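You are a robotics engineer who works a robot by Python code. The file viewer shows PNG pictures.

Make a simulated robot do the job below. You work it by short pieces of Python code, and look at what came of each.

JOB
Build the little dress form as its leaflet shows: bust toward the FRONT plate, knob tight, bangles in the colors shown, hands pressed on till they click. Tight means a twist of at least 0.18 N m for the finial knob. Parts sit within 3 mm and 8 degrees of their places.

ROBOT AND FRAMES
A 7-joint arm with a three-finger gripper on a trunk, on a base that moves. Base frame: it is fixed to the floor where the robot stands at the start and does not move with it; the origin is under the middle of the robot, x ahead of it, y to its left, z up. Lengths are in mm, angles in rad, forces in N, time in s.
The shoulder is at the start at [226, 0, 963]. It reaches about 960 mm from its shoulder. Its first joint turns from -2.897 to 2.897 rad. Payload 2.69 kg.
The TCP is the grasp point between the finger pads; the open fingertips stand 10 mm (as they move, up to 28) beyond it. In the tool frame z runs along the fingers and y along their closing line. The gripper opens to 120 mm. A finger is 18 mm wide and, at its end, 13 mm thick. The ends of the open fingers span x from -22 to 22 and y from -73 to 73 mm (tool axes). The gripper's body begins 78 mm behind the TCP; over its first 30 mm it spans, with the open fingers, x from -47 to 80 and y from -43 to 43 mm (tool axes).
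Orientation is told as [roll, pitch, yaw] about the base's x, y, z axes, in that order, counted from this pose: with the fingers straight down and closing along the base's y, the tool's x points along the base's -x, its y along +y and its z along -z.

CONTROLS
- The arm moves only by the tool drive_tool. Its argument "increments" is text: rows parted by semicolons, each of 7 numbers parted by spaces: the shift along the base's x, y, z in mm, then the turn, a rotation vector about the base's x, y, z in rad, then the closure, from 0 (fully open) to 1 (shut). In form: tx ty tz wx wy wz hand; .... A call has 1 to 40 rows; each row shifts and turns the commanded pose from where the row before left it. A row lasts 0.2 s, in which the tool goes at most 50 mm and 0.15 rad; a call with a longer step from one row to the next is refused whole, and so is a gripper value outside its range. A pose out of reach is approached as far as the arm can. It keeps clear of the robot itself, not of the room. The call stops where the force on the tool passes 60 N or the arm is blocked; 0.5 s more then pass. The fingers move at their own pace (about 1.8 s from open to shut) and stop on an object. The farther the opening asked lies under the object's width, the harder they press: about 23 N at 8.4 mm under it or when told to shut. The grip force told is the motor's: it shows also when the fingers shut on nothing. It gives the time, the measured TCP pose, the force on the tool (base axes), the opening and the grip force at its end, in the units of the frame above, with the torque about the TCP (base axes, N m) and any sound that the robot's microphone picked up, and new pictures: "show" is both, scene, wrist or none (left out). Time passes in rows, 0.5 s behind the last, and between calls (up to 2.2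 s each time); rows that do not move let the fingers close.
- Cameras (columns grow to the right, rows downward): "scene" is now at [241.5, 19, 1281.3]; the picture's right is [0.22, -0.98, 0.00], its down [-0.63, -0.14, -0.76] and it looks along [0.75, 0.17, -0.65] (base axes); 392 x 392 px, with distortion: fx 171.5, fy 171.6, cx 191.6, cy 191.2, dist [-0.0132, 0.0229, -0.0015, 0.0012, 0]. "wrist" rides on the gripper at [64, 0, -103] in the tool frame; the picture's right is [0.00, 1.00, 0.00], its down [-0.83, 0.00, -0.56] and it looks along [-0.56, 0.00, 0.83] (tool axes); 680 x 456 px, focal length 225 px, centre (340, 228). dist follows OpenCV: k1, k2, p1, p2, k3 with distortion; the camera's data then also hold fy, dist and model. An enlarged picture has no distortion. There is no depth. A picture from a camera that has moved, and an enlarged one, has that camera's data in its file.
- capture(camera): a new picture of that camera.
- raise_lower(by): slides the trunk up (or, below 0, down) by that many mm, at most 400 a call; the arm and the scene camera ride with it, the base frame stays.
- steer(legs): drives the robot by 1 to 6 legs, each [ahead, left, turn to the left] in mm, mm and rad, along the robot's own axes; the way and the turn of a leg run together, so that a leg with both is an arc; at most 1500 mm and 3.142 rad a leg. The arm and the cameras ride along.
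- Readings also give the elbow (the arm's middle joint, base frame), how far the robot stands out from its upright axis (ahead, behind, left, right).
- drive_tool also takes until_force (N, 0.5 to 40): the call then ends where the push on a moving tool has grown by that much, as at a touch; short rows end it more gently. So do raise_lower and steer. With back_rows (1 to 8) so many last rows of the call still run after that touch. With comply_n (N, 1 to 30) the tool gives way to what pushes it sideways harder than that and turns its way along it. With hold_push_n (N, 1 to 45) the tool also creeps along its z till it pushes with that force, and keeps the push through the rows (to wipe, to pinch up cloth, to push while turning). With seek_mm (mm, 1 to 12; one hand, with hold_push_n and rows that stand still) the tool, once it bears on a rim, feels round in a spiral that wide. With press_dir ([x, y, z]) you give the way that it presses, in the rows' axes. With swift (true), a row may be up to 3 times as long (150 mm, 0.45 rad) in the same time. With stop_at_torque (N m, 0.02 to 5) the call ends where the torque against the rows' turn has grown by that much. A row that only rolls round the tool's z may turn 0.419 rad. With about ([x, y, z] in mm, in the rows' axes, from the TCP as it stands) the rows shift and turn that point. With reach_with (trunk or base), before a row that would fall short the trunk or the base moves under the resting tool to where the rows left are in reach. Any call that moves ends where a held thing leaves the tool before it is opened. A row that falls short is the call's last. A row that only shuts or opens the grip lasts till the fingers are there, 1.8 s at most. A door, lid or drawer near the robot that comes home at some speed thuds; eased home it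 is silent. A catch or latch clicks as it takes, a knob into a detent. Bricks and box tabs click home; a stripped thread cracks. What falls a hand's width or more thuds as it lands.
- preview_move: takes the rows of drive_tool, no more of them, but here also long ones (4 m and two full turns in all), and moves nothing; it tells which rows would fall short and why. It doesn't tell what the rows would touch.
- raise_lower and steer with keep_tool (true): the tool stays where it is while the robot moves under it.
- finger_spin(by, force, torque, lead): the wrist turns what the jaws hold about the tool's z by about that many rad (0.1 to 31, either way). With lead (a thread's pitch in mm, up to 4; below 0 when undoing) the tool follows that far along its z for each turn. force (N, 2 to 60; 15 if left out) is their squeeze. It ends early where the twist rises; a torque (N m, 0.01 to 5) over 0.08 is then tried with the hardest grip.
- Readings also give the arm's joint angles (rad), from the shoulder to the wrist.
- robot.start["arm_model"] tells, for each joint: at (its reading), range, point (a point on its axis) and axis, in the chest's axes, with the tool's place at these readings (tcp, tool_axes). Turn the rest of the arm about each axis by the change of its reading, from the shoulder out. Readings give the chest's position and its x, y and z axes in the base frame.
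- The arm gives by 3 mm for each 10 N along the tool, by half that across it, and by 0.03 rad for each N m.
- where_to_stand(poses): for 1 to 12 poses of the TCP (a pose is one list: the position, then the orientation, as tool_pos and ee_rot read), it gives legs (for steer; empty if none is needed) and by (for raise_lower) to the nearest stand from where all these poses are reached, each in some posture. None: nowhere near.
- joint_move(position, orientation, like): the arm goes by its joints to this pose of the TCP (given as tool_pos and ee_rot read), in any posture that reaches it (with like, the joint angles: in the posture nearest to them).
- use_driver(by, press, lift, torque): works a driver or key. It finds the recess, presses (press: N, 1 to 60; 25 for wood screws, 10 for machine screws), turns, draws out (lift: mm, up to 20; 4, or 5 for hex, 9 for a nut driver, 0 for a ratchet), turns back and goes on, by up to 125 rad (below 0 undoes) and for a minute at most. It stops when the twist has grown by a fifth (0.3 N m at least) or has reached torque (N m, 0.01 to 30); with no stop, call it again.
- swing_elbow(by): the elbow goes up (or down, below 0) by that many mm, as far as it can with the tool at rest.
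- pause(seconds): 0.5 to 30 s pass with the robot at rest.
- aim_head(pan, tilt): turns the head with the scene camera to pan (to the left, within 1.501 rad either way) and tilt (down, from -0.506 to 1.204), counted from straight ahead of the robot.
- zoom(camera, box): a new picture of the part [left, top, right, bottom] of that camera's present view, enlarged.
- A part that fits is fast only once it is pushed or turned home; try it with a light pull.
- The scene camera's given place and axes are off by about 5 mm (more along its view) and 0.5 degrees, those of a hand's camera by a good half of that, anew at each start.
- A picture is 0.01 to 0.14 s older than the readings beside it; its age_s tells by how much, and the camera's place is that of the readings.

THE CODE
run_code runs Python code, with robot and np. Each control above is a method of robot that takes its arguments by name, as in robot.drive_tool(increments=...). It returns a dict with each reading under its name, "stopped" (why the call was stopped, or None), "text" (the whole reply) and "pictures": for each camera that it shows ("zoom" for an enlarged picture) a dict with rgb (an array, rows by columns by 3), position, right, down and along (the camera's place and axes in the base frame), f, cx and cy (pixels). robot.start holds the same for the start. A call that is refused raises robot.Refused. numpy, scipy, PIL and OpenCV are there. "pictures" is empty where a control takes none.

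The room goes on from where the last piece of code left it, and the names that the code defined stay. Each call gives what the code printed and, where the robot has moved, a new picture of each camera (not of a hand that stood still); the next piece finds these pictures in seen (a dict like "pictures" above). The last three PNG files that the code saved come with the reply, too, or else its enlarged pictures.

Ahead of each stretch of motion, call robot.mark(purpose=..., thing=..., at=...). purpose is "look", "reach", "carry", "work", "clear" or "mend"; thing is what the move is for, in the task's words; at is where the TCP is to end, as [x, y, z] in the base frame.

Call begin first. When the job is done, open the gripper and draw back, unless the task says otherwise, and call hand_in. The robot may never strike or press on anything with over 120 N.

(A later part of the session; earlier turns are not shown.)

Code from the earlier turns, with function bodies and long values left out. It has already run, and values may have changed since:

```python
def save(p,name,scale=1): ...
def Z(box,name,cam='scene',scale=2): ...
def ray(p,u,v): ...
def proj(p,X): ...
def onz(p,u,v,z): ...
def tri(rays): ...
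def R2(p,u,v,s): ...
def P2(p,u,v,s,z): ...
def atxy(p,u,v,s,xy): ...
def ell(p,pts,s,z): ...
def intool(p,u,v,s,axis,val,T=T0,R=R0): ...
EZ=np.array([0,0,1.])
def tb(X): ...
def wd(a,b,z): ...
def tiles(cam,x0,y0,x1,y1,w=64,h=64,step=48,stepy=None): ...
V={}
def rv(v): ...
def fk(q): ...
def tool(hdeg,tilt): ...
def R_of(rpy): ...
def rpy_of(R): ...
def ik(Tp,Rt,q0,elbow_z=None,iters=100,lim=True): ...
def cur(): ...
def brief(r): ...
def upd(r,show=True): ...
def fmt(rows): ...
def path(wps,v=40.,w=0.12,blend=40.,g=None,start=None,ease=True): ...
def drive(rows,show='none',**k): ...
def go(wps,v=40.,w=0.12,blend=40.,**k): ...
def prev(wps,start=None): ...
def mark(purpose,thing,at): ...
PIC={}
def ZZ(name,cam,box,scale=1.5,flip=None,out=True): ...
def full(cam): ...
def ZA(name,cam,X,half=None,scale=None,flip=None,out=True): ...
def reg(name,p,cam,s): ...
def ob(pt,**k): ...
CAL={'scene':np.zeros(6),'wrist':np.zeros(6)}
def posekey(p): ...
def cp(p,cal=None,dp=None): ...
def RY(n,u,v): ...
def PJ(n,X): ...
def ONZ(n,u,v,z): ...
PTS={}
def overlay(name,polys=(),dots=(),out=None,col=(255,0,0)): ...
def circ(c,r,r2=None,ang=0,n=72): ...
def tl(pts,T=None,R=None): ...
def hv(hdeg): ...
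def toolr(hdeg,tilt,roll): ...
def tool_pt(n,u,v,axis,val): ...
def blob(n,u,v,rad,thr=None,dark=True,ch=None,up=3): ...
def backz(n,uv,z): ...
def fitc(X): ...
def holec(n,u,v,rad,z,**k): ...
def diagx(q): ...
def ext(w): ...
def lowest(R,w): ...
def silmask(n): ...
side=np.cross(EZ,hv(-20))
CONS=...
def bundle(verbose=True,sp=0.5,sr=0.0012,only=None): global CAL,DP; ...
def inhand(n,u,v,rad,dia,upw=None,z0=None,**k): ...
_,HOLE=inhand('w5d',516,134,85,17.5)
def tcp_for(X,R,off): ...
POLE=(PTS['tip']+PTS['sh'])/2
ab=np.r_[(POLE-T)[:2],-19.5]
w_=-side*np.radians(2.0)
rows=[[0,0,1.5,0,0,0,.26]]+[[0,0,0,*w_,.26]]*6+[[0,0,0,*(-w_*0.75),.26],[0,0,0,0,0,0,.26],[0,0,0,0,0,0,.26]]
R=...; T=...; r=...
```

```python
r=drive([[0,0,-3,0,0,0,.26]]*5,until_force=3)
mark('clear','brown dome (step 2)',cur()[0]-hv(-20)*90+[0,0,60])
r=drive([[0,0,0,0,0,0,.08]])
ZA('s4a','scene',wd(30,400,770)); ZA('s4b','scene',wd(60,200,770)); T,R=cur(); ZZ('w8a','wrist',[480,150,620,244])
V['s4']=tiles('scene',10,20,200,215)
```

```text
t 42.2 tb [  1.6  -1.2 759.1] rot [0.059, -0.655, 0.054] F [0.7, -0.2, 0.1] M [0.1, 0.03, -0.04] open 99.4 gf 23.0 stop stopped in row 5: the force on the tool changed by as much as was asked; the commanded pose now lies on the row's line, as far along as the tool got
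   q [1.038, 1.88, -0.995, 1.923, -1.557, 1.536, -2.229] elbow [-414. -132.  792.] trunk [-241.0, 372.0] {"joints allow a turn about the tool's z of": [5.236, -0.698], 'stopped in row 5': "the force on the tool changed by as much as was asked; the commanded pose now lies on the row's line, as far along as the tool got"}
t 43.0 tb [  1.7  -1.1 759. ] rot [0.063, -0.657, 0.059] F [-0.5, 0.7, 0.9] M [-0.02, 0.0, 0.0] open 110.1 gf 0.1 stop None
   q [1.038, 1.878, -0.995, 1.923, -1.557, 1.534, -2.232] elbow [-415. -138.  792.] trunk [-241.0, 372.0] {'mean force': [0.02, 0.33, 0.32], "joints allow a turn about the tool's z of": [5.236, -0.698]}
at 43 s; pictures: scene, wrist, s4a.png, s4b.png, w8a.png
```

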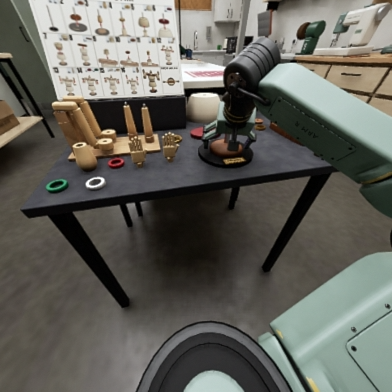

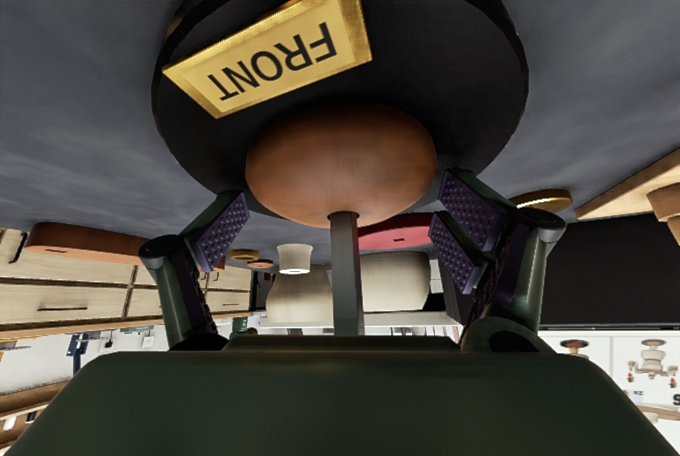

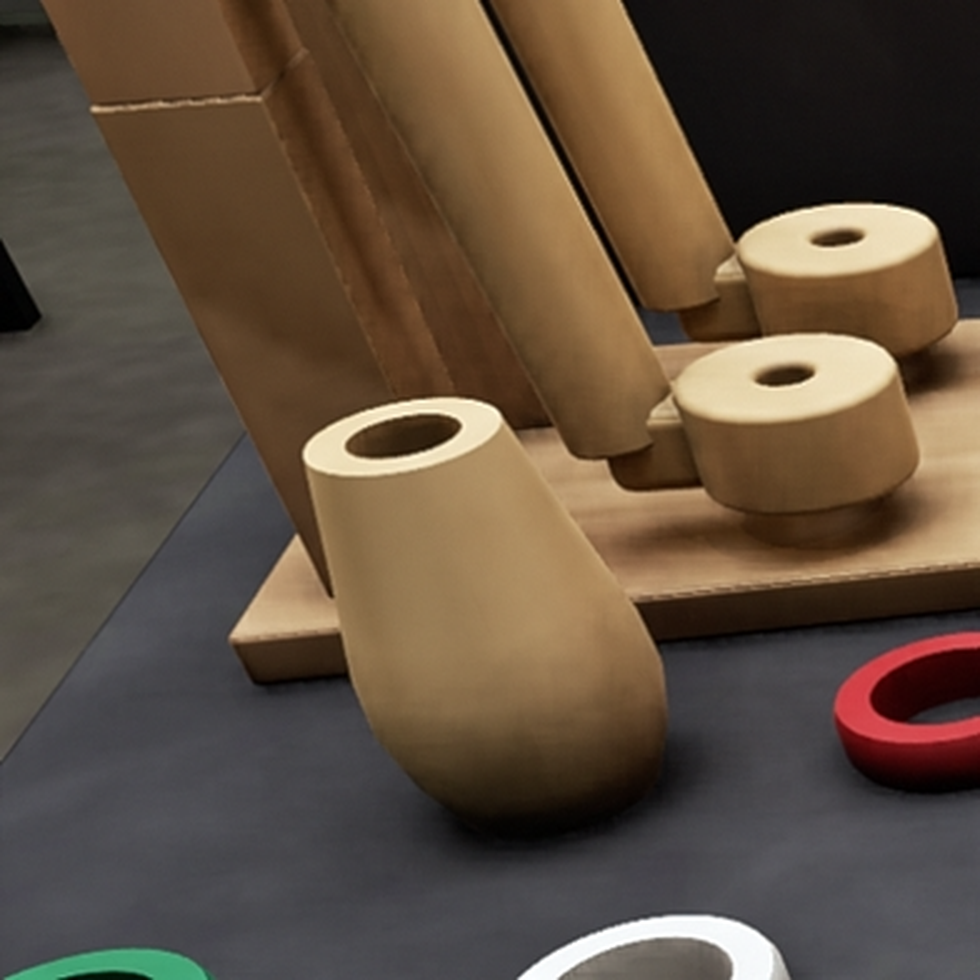

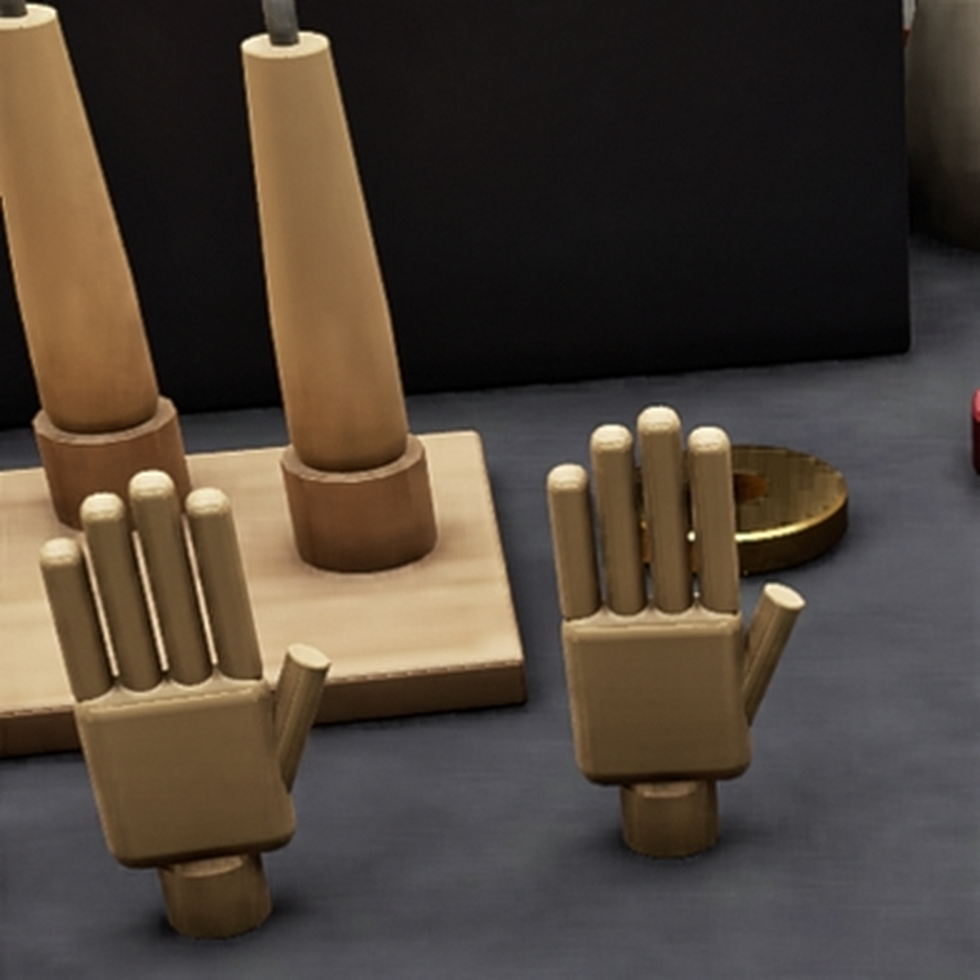

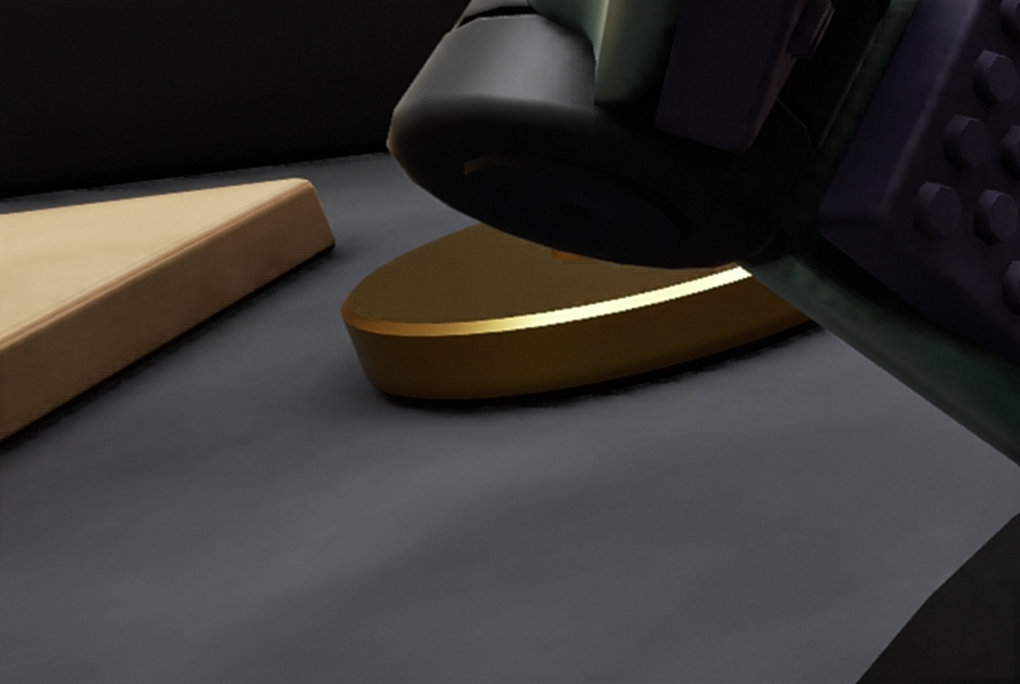

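```python
ob('vase',sh=(287,252),s4a=(403,436)); ob('el1',s4a=(785,375)); ob('el2',s4a=(837,238)); ob('rackBR',s4b=(476,432),w6b=(106,415))
ob('washer',w6b=(287.5,507.5)); ob('waist',w6b=(651.5,270.5),w7c=(314,221)); ob('neck',w7c=(666,109)); ob('cap',w7c=(780,121.5))
ob('h2tip',sg=(620,607),s4b=(659,413)); ob('h1tip',sg=(268,693),s4b=(151,479)); ob('boxBR',sg=(790,230),s4b=(909,351),w6b=(459,138))
ob('rackFL',sh=(111,291),s4a=(229,641)); ob('rackFR',sg=(506,654),s4b=(524,660))
CONS+=[lambda P:(P['rackFL'][2]-P['rackBR'][2])/0.5,lambda P:(P['rackFR'][2]-P['rackBR'][2])/0.5,lambda P:(P['h1tip'][2]-P['h2tip'][2])/0.3]
bundle(only=['vase','el1','el2','rackBR','rackFL','rackFR','washer','waist','h1tip','h2tip','boxBR','tip','sh','pinA','pinB','hips','bust'])
Vs=PTS['vase']
def prof(n,c,pts):
    "silhouette points of a turned part with upright axis through c: radius and height"
    out=[]
    for u,v in pts:
        o,d=RY(n,u,v); t=np.dot(c[:2]-o[:2],d[:2])/np.dot(d[:2],d[:2]); X=o+t*d; out.append((round(float(np.linalg.norm((X-c)[:2])),1),round(float(X[2]),1)))
    return out
print(prof('s4a',Vs,[(303,460),(322,560),(340,640),(360,700),(385,750),(420,795)]),prof('s4a',Vs,[(503,415),(560,505),(620,590),(655,650),(667,700),(660,765)]))
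Wp=PTS['washer']
X=backz('w6b',[(196,545),(225,460),(315,405),(378,460),(355,555),(255,622)],Wp[2]); print(fitc(X))
overlay('w8a',[circ([Wp[0],Wp[1],z],28) for z in (720,Wp[2]-1)])
```

```text
hips [356.4 -30.2 821. ] sd [1.7 2.3 1.5] res [0.7, 0.3, 0.6]
bust [ 367.8 -225.6  836. ] sd [2.  2.3 1.6] res [0.4, 0.3, 0.6]
washer [141.4 140.3 731.7] sd [1.6 2.2 1.6] res [0.3, 0.2, 0.1, 0.1]
rackBR [189.5 197.5 732.3] sd [1.6 2.2 1.5] res [1.0, 0.3, 1.2, 0.5, 0.4]
el1 [ 86.3 358.1 764.5] sd [1.7 2.3 1.5] res [0.6, 0.4, 0.7]
el2 [161.7 358.1 764.5] sd [1.8 2.3 1.5] res [0.6, 0.6, 0.7]
waist [163.8  15.8 736.4] sd [1.4 2.2 1.5] res [0.4, 0.8, 0.8, 0.7, 0.6, 0.7]
tip [   3.4   -1.2 1159.1] sd [1.4 2.1 1.3] res [0.7, 0.2, 0.8, 0.1]
sh [   3.2   -1.1 1128.8] sd [1.4 2.1 1.3] res [0.5, 0.7, 0.5, 0.5]
pinA [160.4 281.5 850. ] sd [1.6 2.3 1.6] res [0.6, 0.4]
pinB [125.7 226.2 850. ] sd [1.6 2.2 1.5] res [0.7, 1.1]
vase [  7.2 398.8 791.6] sd [1.8 2.3 1.5] res [0.5, 0.3]
h2tip [ -0.5 168.8 806.1] sd [1.6 2.1 1.5] res [0.2, 0.1]
h1tip [ -9.9 256.8 806.1] sd [1.7 2.2 1.5] res [0.2, 0.1]
boxBR [247.4  75.5 721.9] sd [1.7 2.2 1.6] res [0.4, 0.0, 0.4]
rackFL [ 59.8 466.4 732.3] sd [1.8 2.4 1.6] res [0.1, 0.0]
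rackFR [ 59.1 196.7 732.7] sd [1.7 2.2 1.5] res [1.0, 0.9]
scene [-0.476  1.551  0.875] [3.893 1.589 4.962] [2.185 1.606 1.432] 
wrist [-0.083  2.625  1.302] [-3.178 -3.312 -0.115] [2.089 1.442 1.264]
[(15.2, 791.6), (19.2, 774.5), (22.1, 760.2), (23.5, 748.9), (23.5, 738.6), (21.7, 728.4)] [(15.4, 791.5), (18.2, 773.9), (21.9, 756.2), (23.5, 743.4), (22.2, 733.2), (16.8, 720.7)]
(array([811.107, 207.659, 731.686]), np.float64(27.59964104824822), np.float64(0.34409697285832463))
at 43 s; pictures: w8a.png
```

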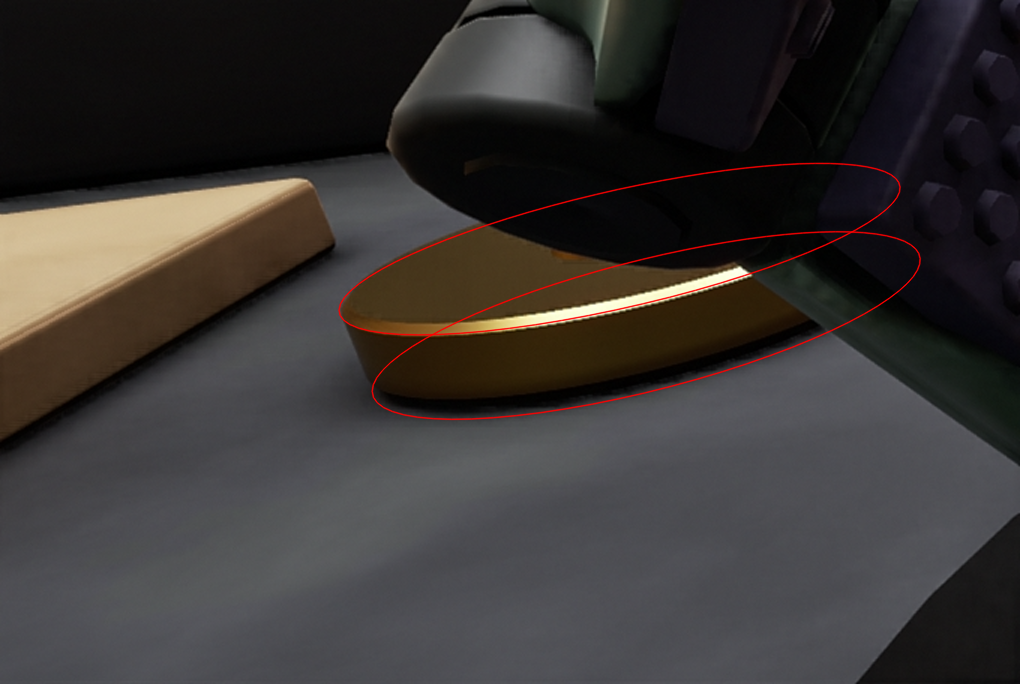

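```python
POLE=(PTS['tip']+PTS['sh'])/2; POLE[2]=0; ZTIP=PTS['tip'][2]; ZSH=PTS['sh'][2]
Rv=tool(-10,38); BEL=np.array([0,0,21.])
Gv=tcp_for([Vs[0],Vs[1],744.5],Rv,BEL); print(tb(Gv),Gv[2]+lowest(Rv,47))
T,R=cur()
P1=T-hv(-20)*95+[0,0,45]
prev([(P1,None),(wd(-110,250,780),Rv),(Gv-Rv[:,2]*70-[0,0,100],Rv),(Gv-[0,0,100],Rv)])
mark('clear','brown dome (step 2)',P1+[0,0,100])
r=go([(P1,None,0.2)],v=30)
r=upd(robot.raise_lower(by=100))
mark('reach','wooden vase (step 3)',Gv)
r=go([(wd(-110,250,890),Rv,0.33),(Gv-Rv[:,2]*85,Rv,0.38)],v=38,show='both')
```

```text
[ -5.514 401.087 761.048] 725.4552654941757
every row is in reach
t 45.1 tb [-88.   31.1 803.8] rot [0.059, -0.653, 0.061] F [-0.8, 0.2, -0.4] M [0.01, -0.01, -0.03] open 96.2 gf 0.1 stop None
   q [1.175, 1.92, -0.764, 2.059, -1.374, 1.653, -2.157] elbow [-466. -132.  811.] trunk [-241.0, 372.0] {"joints allow a turn about the tool's z of": [1.745, -0.873]}
t 46.9 tb [-87.1  30.6 902.9] rot [0.059, -0.653, 0.061] F [0.4, 0.4, 0.2] M [0.03, -0.01, 0.01] open 96.2 gf 0.0 stop None
   q [1.171, 1.916, -0.763, 2.059, -1.377, 1.658, -2.157] elbow [-464. -132.  910.] trunk [-341.0, 272.0] {}
t 49.9 tb [-56.6 410.4 827.9] rot [-0.005, -0.667, 0.26] F [0.3, 0.3, 0.5] M [-0.02, -0.03, 0.02] open 74.5 gf 0.1 stop None
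   q [0.073, 2.108, -1.159, 2.019, -1.571, 1.805, -1.417] elbow [-197.   82.  957.] trunk [-341.0, 272.0] {"joints allow a turn about the tool's z of": [4.363, -1.571]}
at 50 s; pictures: scene, wrist
```

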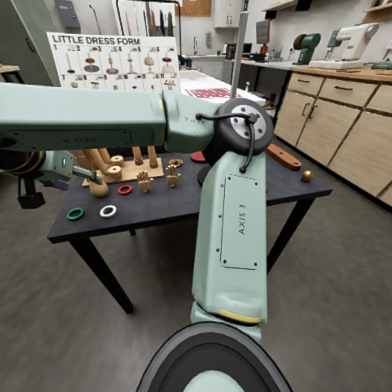

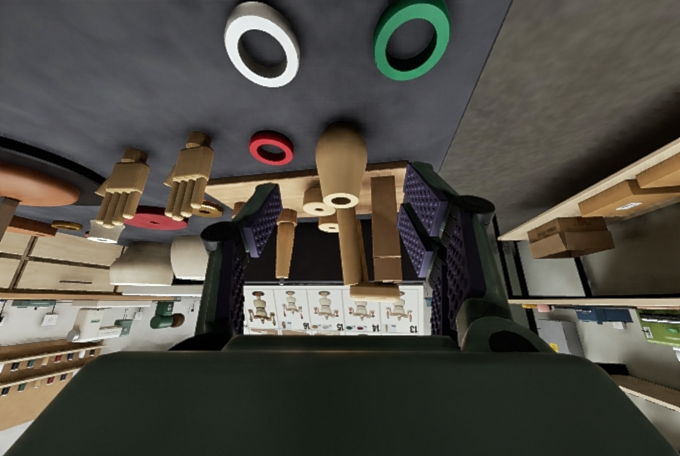

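```python
ZZ('w9a','wrist',[240,110,440,244]); ZZ('w9b','wrist',[210,0,460,110]); ZZ('w9c','wrist',[270,200,430,307])
ZZ('w9d','wrist',[90,120,240,240],out=False); ZZ('w9e','wrist',[275,275,400,345],out=False)
```

```text
at 50 s; pictures: w9a.png, w9b.png, w9c.png
```

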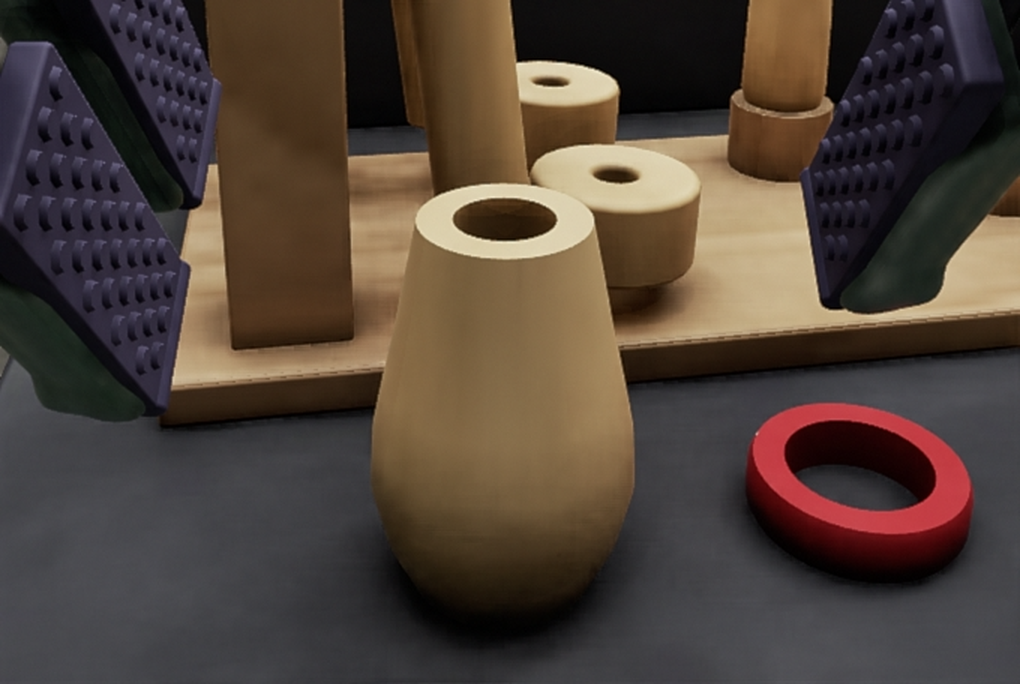

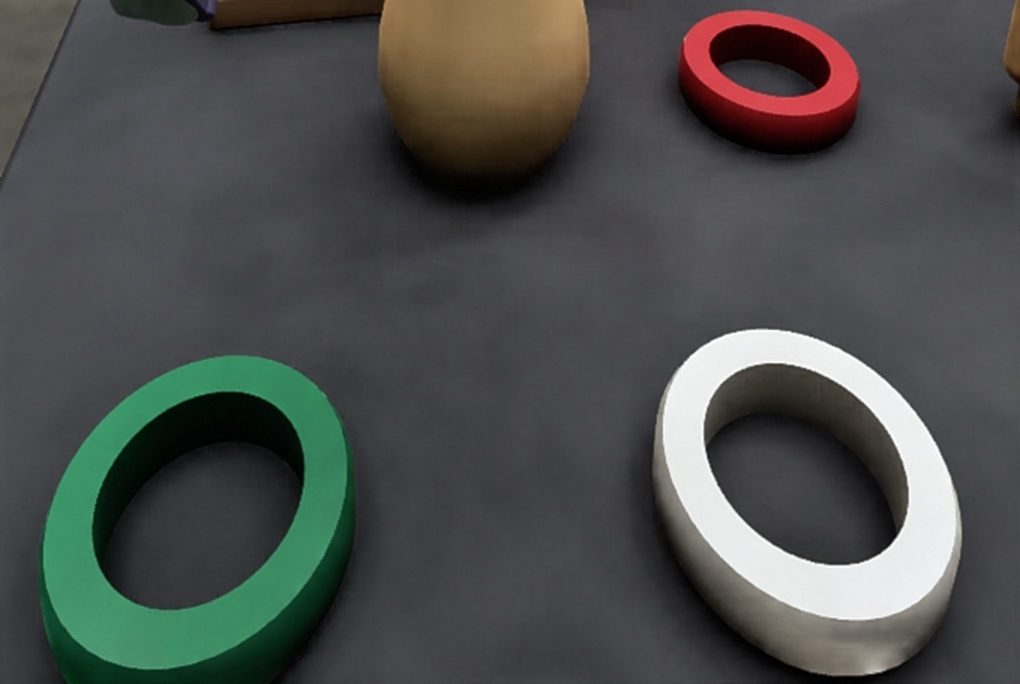

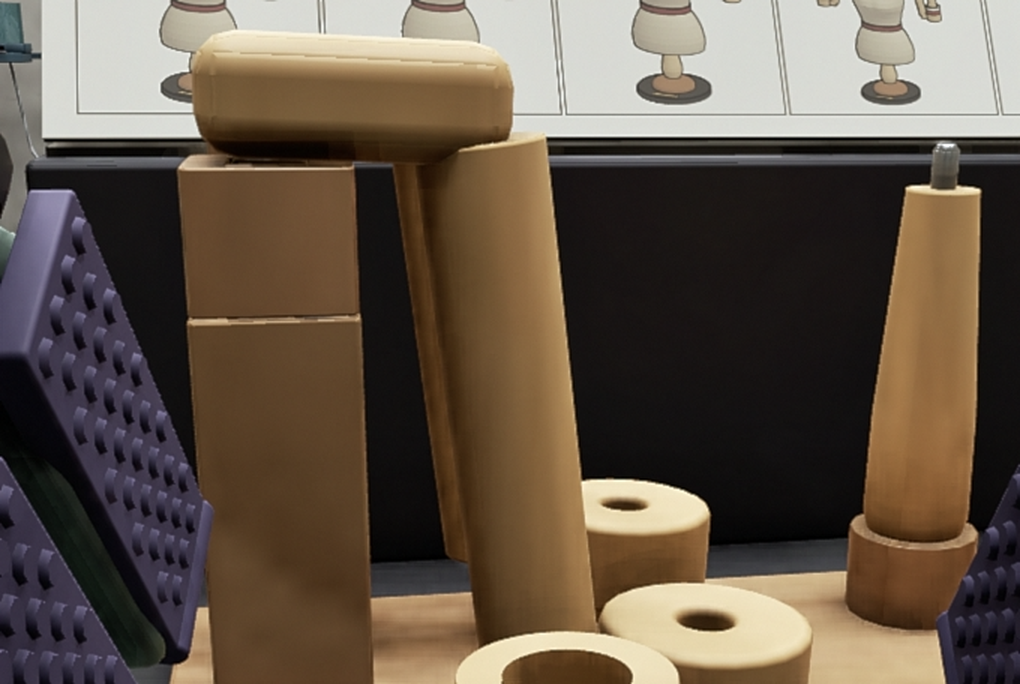

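```python
save(PIC['w9d'],'w9d.png',1.5); save(PIC['w9e'],'w9e.png',2)
```

```text
at 50 s; pictures: w9d.png, w9e.png
```

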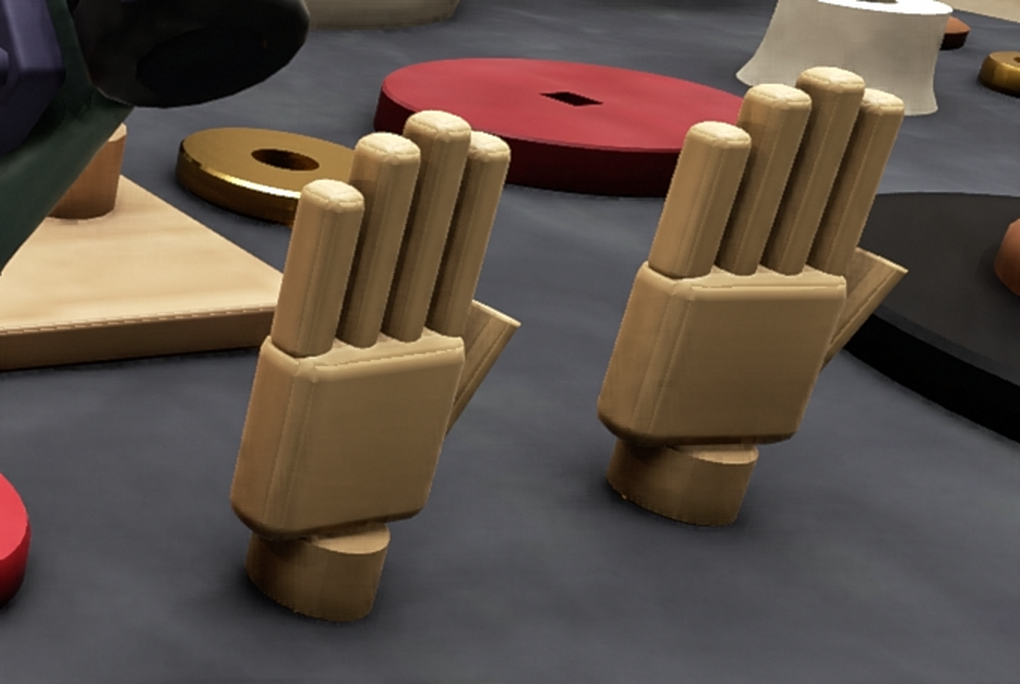

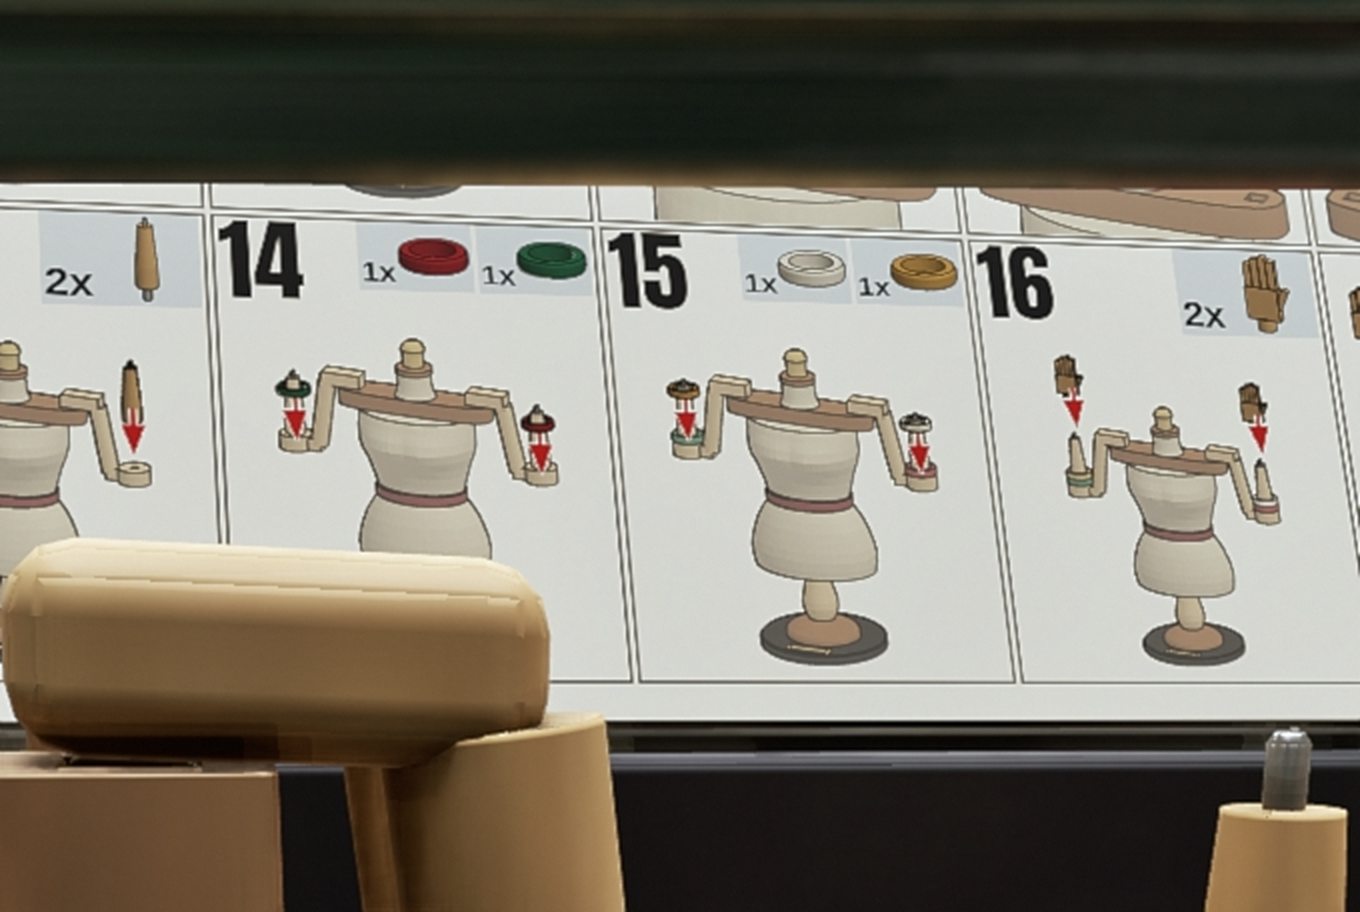

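```python
ob('vase',w9a=holec('w9a',505,219,66,791.6)); ob('el1',w9a=(615.5,174.5)); ob('el2',w9a=(550,81.5)); ob('rackFL',w9a=(168,389)); ob('washer',w9d=(285.5,159)); ob('waist',w9d=(571.5,99)); ob('h1tip',w9d=(437,118)); ob('h2tip',w9d=(831,74)); ob('pinA',w9c=(946,143))
bundle(only=['vase','el1','el2','washer','waist','h1tip','h2tip','tip','pinA'])
Vs=PTS['vase']; holec('w9a',505,219,66,Vs[2])
print(prof('w9a',Vs,[(371,460),(634,460),(378,400),(628,400),(385,535),(620,535)]))
Gv=tcp_for([Vs[0],Vs[1],Vs[2]-48.5],Rv,BEL); print(tb(Gv),Gv[2]+lowest(Rv,47))
r=go([(Gv,Rv,0.46)],v=25)
print(r['tool_pos']-Gv)
ZZ('w10a','wrist',[230,150,450,298])
```

```text
w9a centre [  5.35 400.27 791.6 ] dia 16.22 rms 0.13 [505.2 219. ]
washer [142.6 140.  732. ] sd [1.4 2.1 1.4] res [0.5, 0.2, 0.1, 0.4, 0.4]
el1 [ 87.4 357.6 764.6] sd [1.5 2.2 1.3] res [0.8, 0.6, 0.7, 0.2]
el2 [163.  357.6 764.5] sd [1.6 2.2 1.3] res [0.6, 0.4, 0.5, 0.6]
waist [164.7  15.5 736.9] sd [1.3 2.1 1.4] res [0.2, 0.9, 0.7, 0.6, 0.5, 0.9, 0.6]
tip [   4.5   -1.1 1159.3] sd [1.3 2.1 1.3] res [0.7, 0.5, 1.1, 0.2]
pinA [161.8 281.5 850.4] sd [1.4 2.2 1.4] res [1.2, 1.1, 2.3]
vase [  9.6 399.1 790.8] sd [1.5 2.1 1.3] res [1.4, 0.8, 0.7]
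h2tip [  0.9 168.7 805.9] sd [1.3 2.1 1.3] res [0.7, 1.0, 1.3]
h1tip [ -8.2 256.8 805.8] sd [1.3 2.1 1.3] res [0.3, 0.2, 0.2]
scene [-1.722  1.414  1.686] [5.081 3.397 4.892] [2.02  1.447 1.279] 
wrist [0.18  3.396 1.461] [-3.618 -4.654 -0.171] [2.034 1.322 1.188]
w9a centre [  9.6  399.19 790.76] dia 16.62 rms 0.14 [505.2 219. ]
[(24.0, 744.9), (23.5, 745.2), (22.4, 757.0), (21.9, 757.3), (21.9, 728.4), (21.6, 728.7)]
[ -3.087 401.317 758.804] 723.2108651373461
t 51.5 tb [ -3.3 402.3 759.6] rot [0.002, -0.663, 0.26] F [0.2, -0.4, 0.7] M [0.0, 0.0, -0.02] open 65.5 gf 0.0 stop None
   q [0.091, 2.014, -1.326, 2.03, -1.724, 1.676, -1.445] elbow [-182.   65.  927.] trunk [-341.0, 272.0] {"joints allow a turn about the tool's z of": [4.538, -1.571]}
[-0.598  0.788  0.796]
at 51 s; pictures: scene, wrist, w10a.png
```

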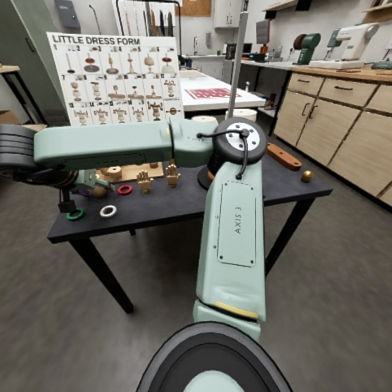

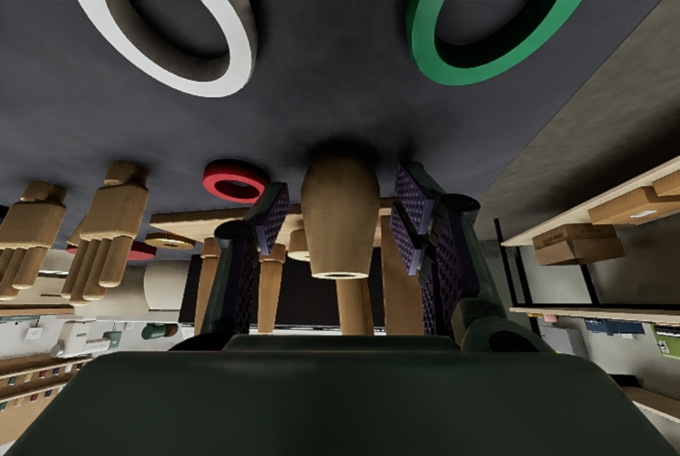

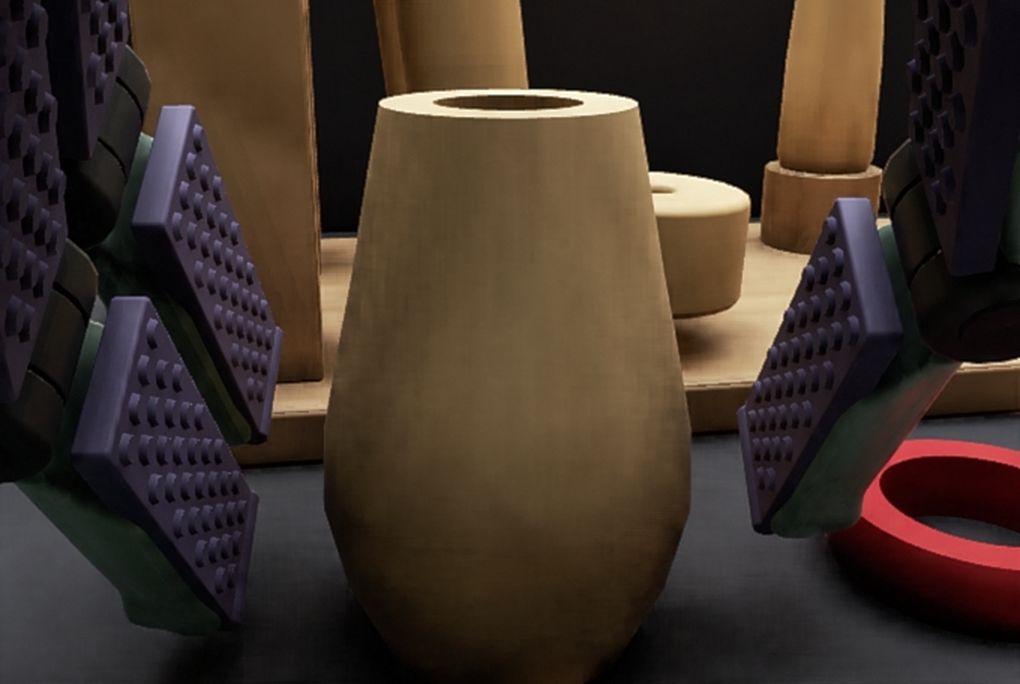

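```python
ob('vase',w10a=(508.5,102.5))
T,R=cur(); d=-1.3*R[:,1]
r=drive([[d[0],d[1],0,0,0,0,0.53],[0,0,0,0,0,0,0.70],[0,0,0,0,0,0,0.70]])
ZZ('w10b','wrist',[230,150,450,298])
bundle(only=['vase','tip'])
```

```text
t 52.6 tb [ -5.3 400.2 759.7] rot [0.0, -0.663, 0.262] F [-0.5, -0.3, 0.2] M [0.0, -0.02, 0.0] open 47.2 gf 22.0 stop None
   q [0.094, 2.014, -1.325, 2.032, -1.724, 1.674, -1.445] elbow [-182.   67.  924.] trunk [-341.0, 272.0] {'mean force': [0.38, -0.41, 0.41], "joints allow a turn about the tool's z of": [4.538, -1.571]}
tip [   4.3   -1.  1159.2] sd [1.2 2.1 1.3] res [0.8, 0.5, 1.1, 0.2]
vase [  9.3 399.1 791. ] sd [1.4 2.1 1.3] res [1.3, 0.6, 0.9, 0.2]
scene [-1.761  1.507  1.61 ] [5.048 3.291 5.151] [2.013 1.417 1.248] 
wrist [0.226 3.216 1.344] [-3.541 -4.495  0.113] [2.034 1.284 1.17 ]
at 53 s; pictures: scene, wrist, w10b.png
```

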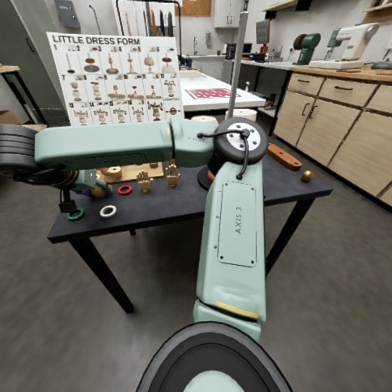

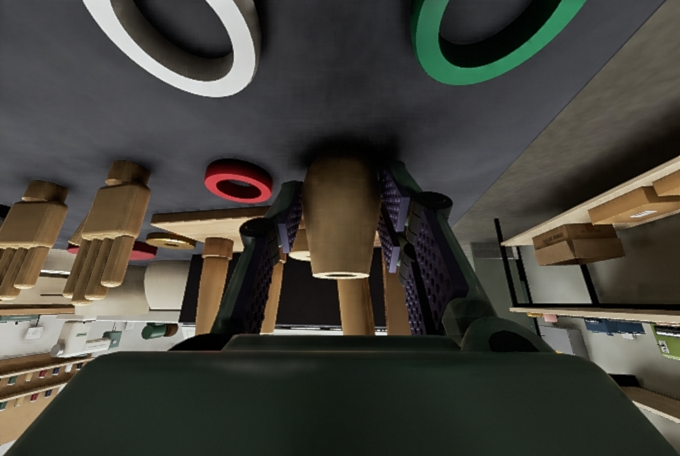

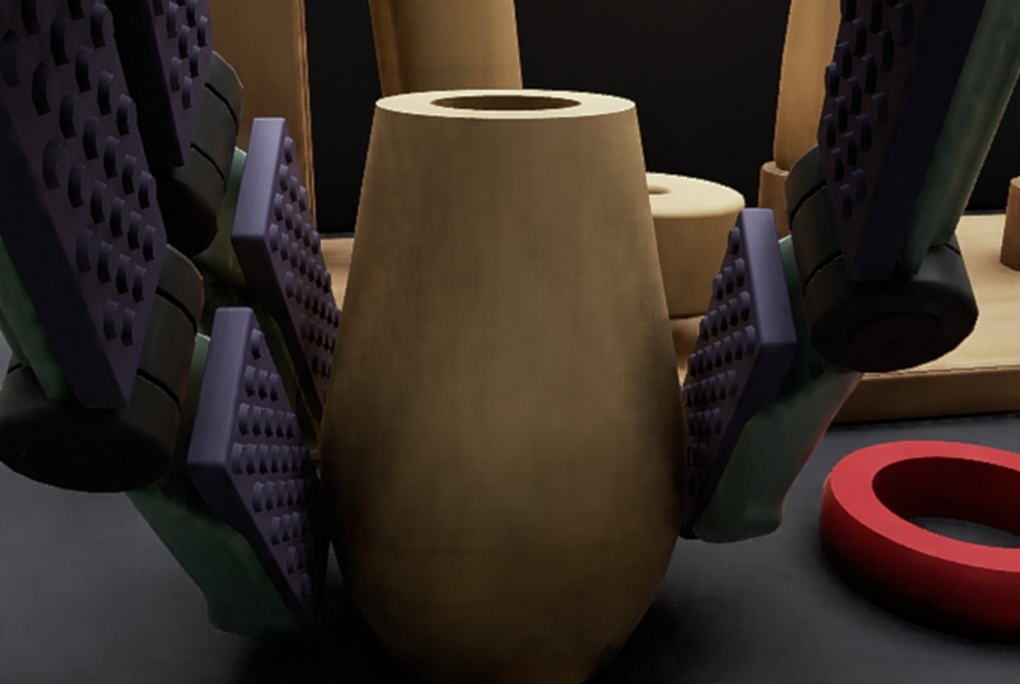

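```python
p=PIC['w10a']; Rgv=p['R']
def rigid(n):
    "calibrated camera frame of picture n (unflipped), as (pos, M)"
    q=cp(n); fl=PIC[n]['flip']; return q['position'],np.stack([q['right']*fl,q['down']*fl,q['along']],1)
def cam_tool():
    "calibrated wrist camera in the tool frame"
    al=np.array([-0.555,0,0.832]); al/=np.linalg.norm(al); M=np.stack([[0,1,0],np.cross(al,[0,1,0]),al],1).astype(float)
    return np.array([64,0,-103.])+M@CAL['wrist'][:3],M@rv(CAL['wrist'][3:])
for n in ('w10a','w9a','w6a','w2b'):
    p=PIC[n]; M=np.stack([p['right']*p['flip'],p['down']*p['flip'],p['along']],1); print(p['R'].T@(p['position']-p['T']),(p['R'].T@M)[:,2],(p['R'].T@M)[:,0])
def to_tool(n,X):
    "point X (world, consistent with picture n) into the tool frame, by way of the camera"
    c,M=rigid(n); ct,Mt=cam_tool(); return ct+Mt@(M.T@(np.array(X)-c))
VT=to_tool('w10a',PTS['vase'])+[0,0.35,0]; VUP=to_tool('w10a',PTS['vase']+EZ)-to_tool('w10a',PTS['vase']); print(VT,VUP)
POLE=(PTS['tip']+PTS['sh'])/2; POLE[2]=0; ZTIP=PTS['tip'][2]; ZSH=PTS['sh'][2]
Rp=rv(EZ*np.radians(-65))@Rgv
Tg=tcp_for(POLE+[0,0,ZTIP+70+12],Rp,VT); print(tb(Tg))
mark('carry','wooden vase (step 3)',Tg-[0,0,412])
r=upd(robot.raise_lower(by=268))
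prev([(wd(-10,150,1215),Rp),(Tg,Rp)])
```

```text
[  63.713   -1.33  -103.681] [-0.556  0.003  0.832] [ 0.005  1.    -0.001]
[  63.694    0.585 -102.467] [-0.557  0.004  0.83 ] [ 0.005  1.    -0.001]
[  63.215   -1.155 -104.186] [-0.555  0.003  0.832] [ 0.005  1.    -0.   ]
[  64.428   -0.165 -102.369] [-0.557 -0.001  0.83 ] [0.003 1.    0.003]
[-29.481   0.203 -16.332] [-0.616 -0.001 -0.788]
[   0.627   11.727 1210.197]
t 56.6 tb [  -4.5  400.  1027.4] rot [0.004, -0.663, 0.262] F [0.6, 0.4, -1.0] M [0.03, 0.03, 0.0] open 47.2 gf 21.9 stop None
   q [0.093, 2.0, -1.319, 2.035, -1.735, 1.686, -1.447] elbow [-177.   66. 1187.] trunk [-609.0, 4.0] {}
would fall short: row 1, 2 (row 1: joint 2, 6 at its end (1 is at the shoulder); short by 131.0 mm and 0.471 rad; another posture of the arm reaches the last pose; with reach_with the robot looks for a place from which the rows are in reach)
at 57 s; pictures: scene, wrist
```

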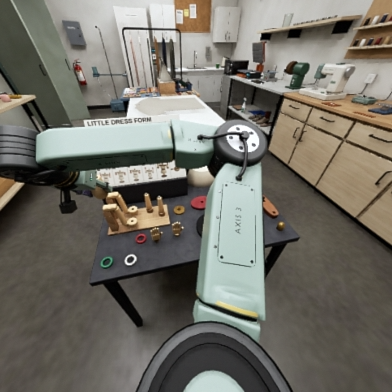

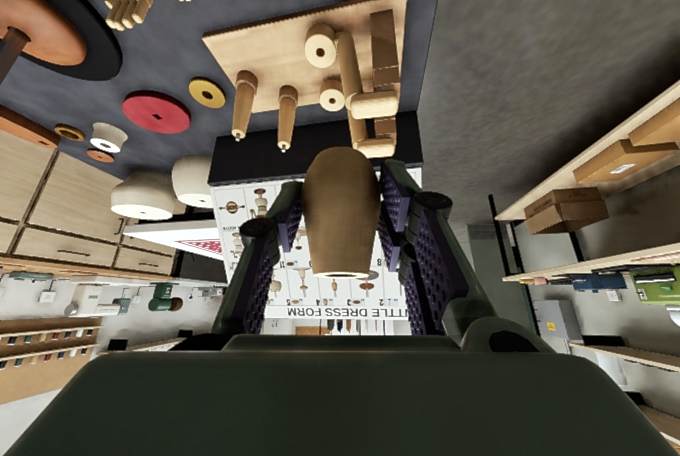

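```python
ZZ('w11a','wrist',[200,0,440,161]); ZZ('w11b','wrist',[100,150,230,237])
for dh in (20,10,0,-30):
    Rp=rv(EZ*np.radians(dh))@Rgv; Tg=tcp_for(POLE+[0,0,ZTIP+70+12],Rp,VT)
    print(dh,end=' '); prev([(wd(-10,120,1215),Rp),(Tg,Rp),(Tg-[0,0,100],Rp)])
```

```text
20 every row is in reach
10 every row is in reach
0 every row is in reach
-30 every row is in reach
at 57 s; pictures: scene, wrist, w11a.png, w11b.png
```

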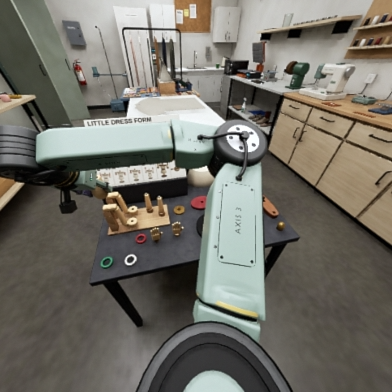

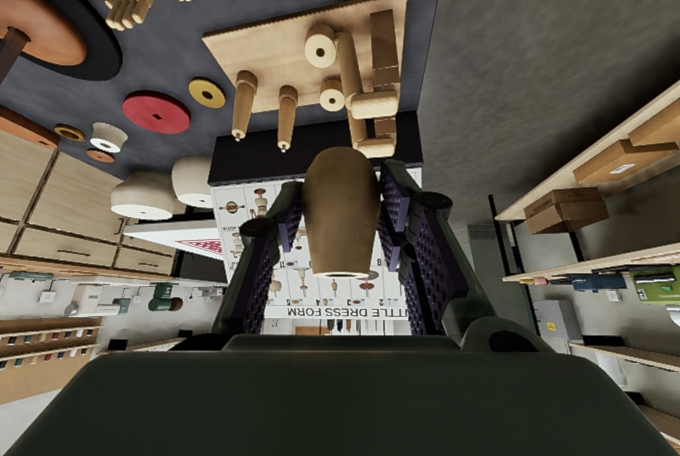

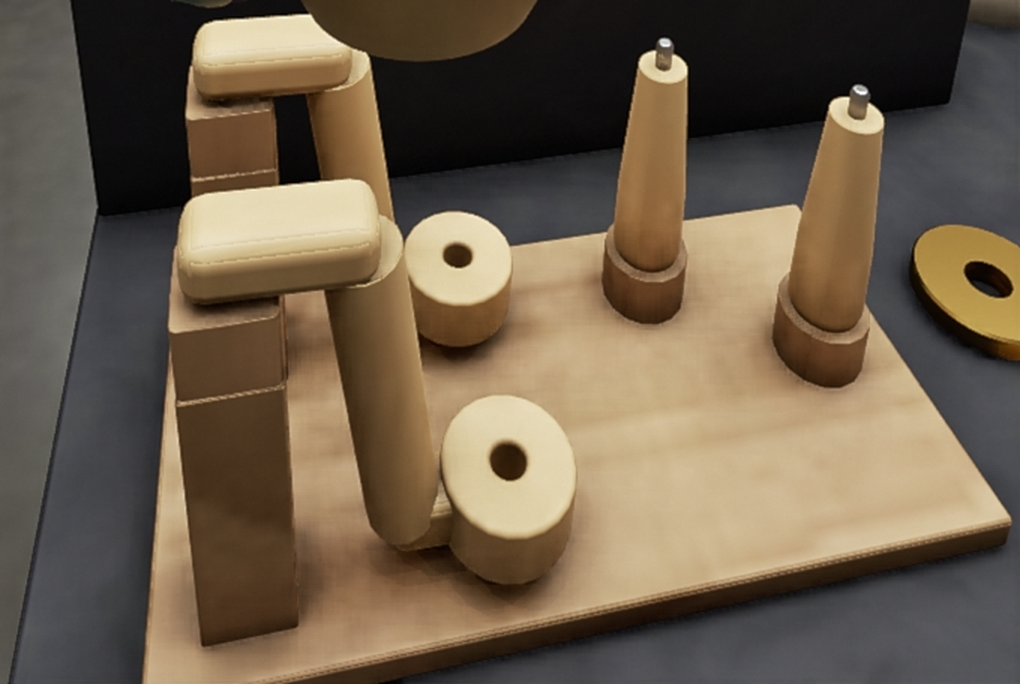

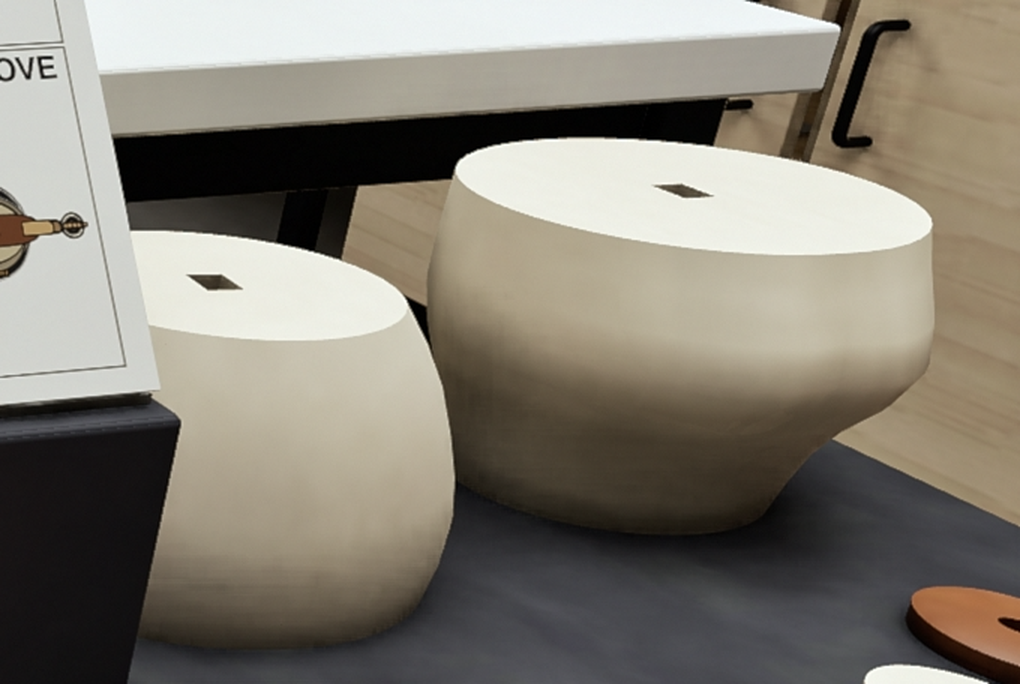

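```python
Rp=rv(EZ*np.radians(20))@Rgv; Tg=tcp_for(POLE+[0,0,ZTIP+70+10],Rp,VT)
r=go([(wd(-10,140,1210),Rp),(Tg+[0,0,8],Rp),(Tg,Rp)],v=38,blend=50)
T,R=cur(); print('top',tb(T+R@VT),'bottom',tb(T+R@(VT-70*VUP)))
ZA('s5a','scene',POLE+[0,0,1175]); ZZ('w12a','wrist',[190,80,490,290],flip=True)
```

```text
t 60.1 tb [  -9.    -2.7 1210. ] rot [0.002, -0.665, 0.61] F [-0.7, 0.3, 0.0] M [-0.03, -0.02, 0.01] open 47.2 gf 22.4 stop None
   q [0.901, 1.772, -0.724, 1.662, -1.431, 1.735, -2.855] elbow [-374. -133. 1132.] trunk [-609.0, 4.0] {"joints allow a turn about the tool's z of": [5.411, 0.0]}
top [   3.93    -0.226 1241.044] bottom [   4.004   -0.045 1171.044]
at 60 s; pictures: scene, wrist, s5a.png, w12a.png
```

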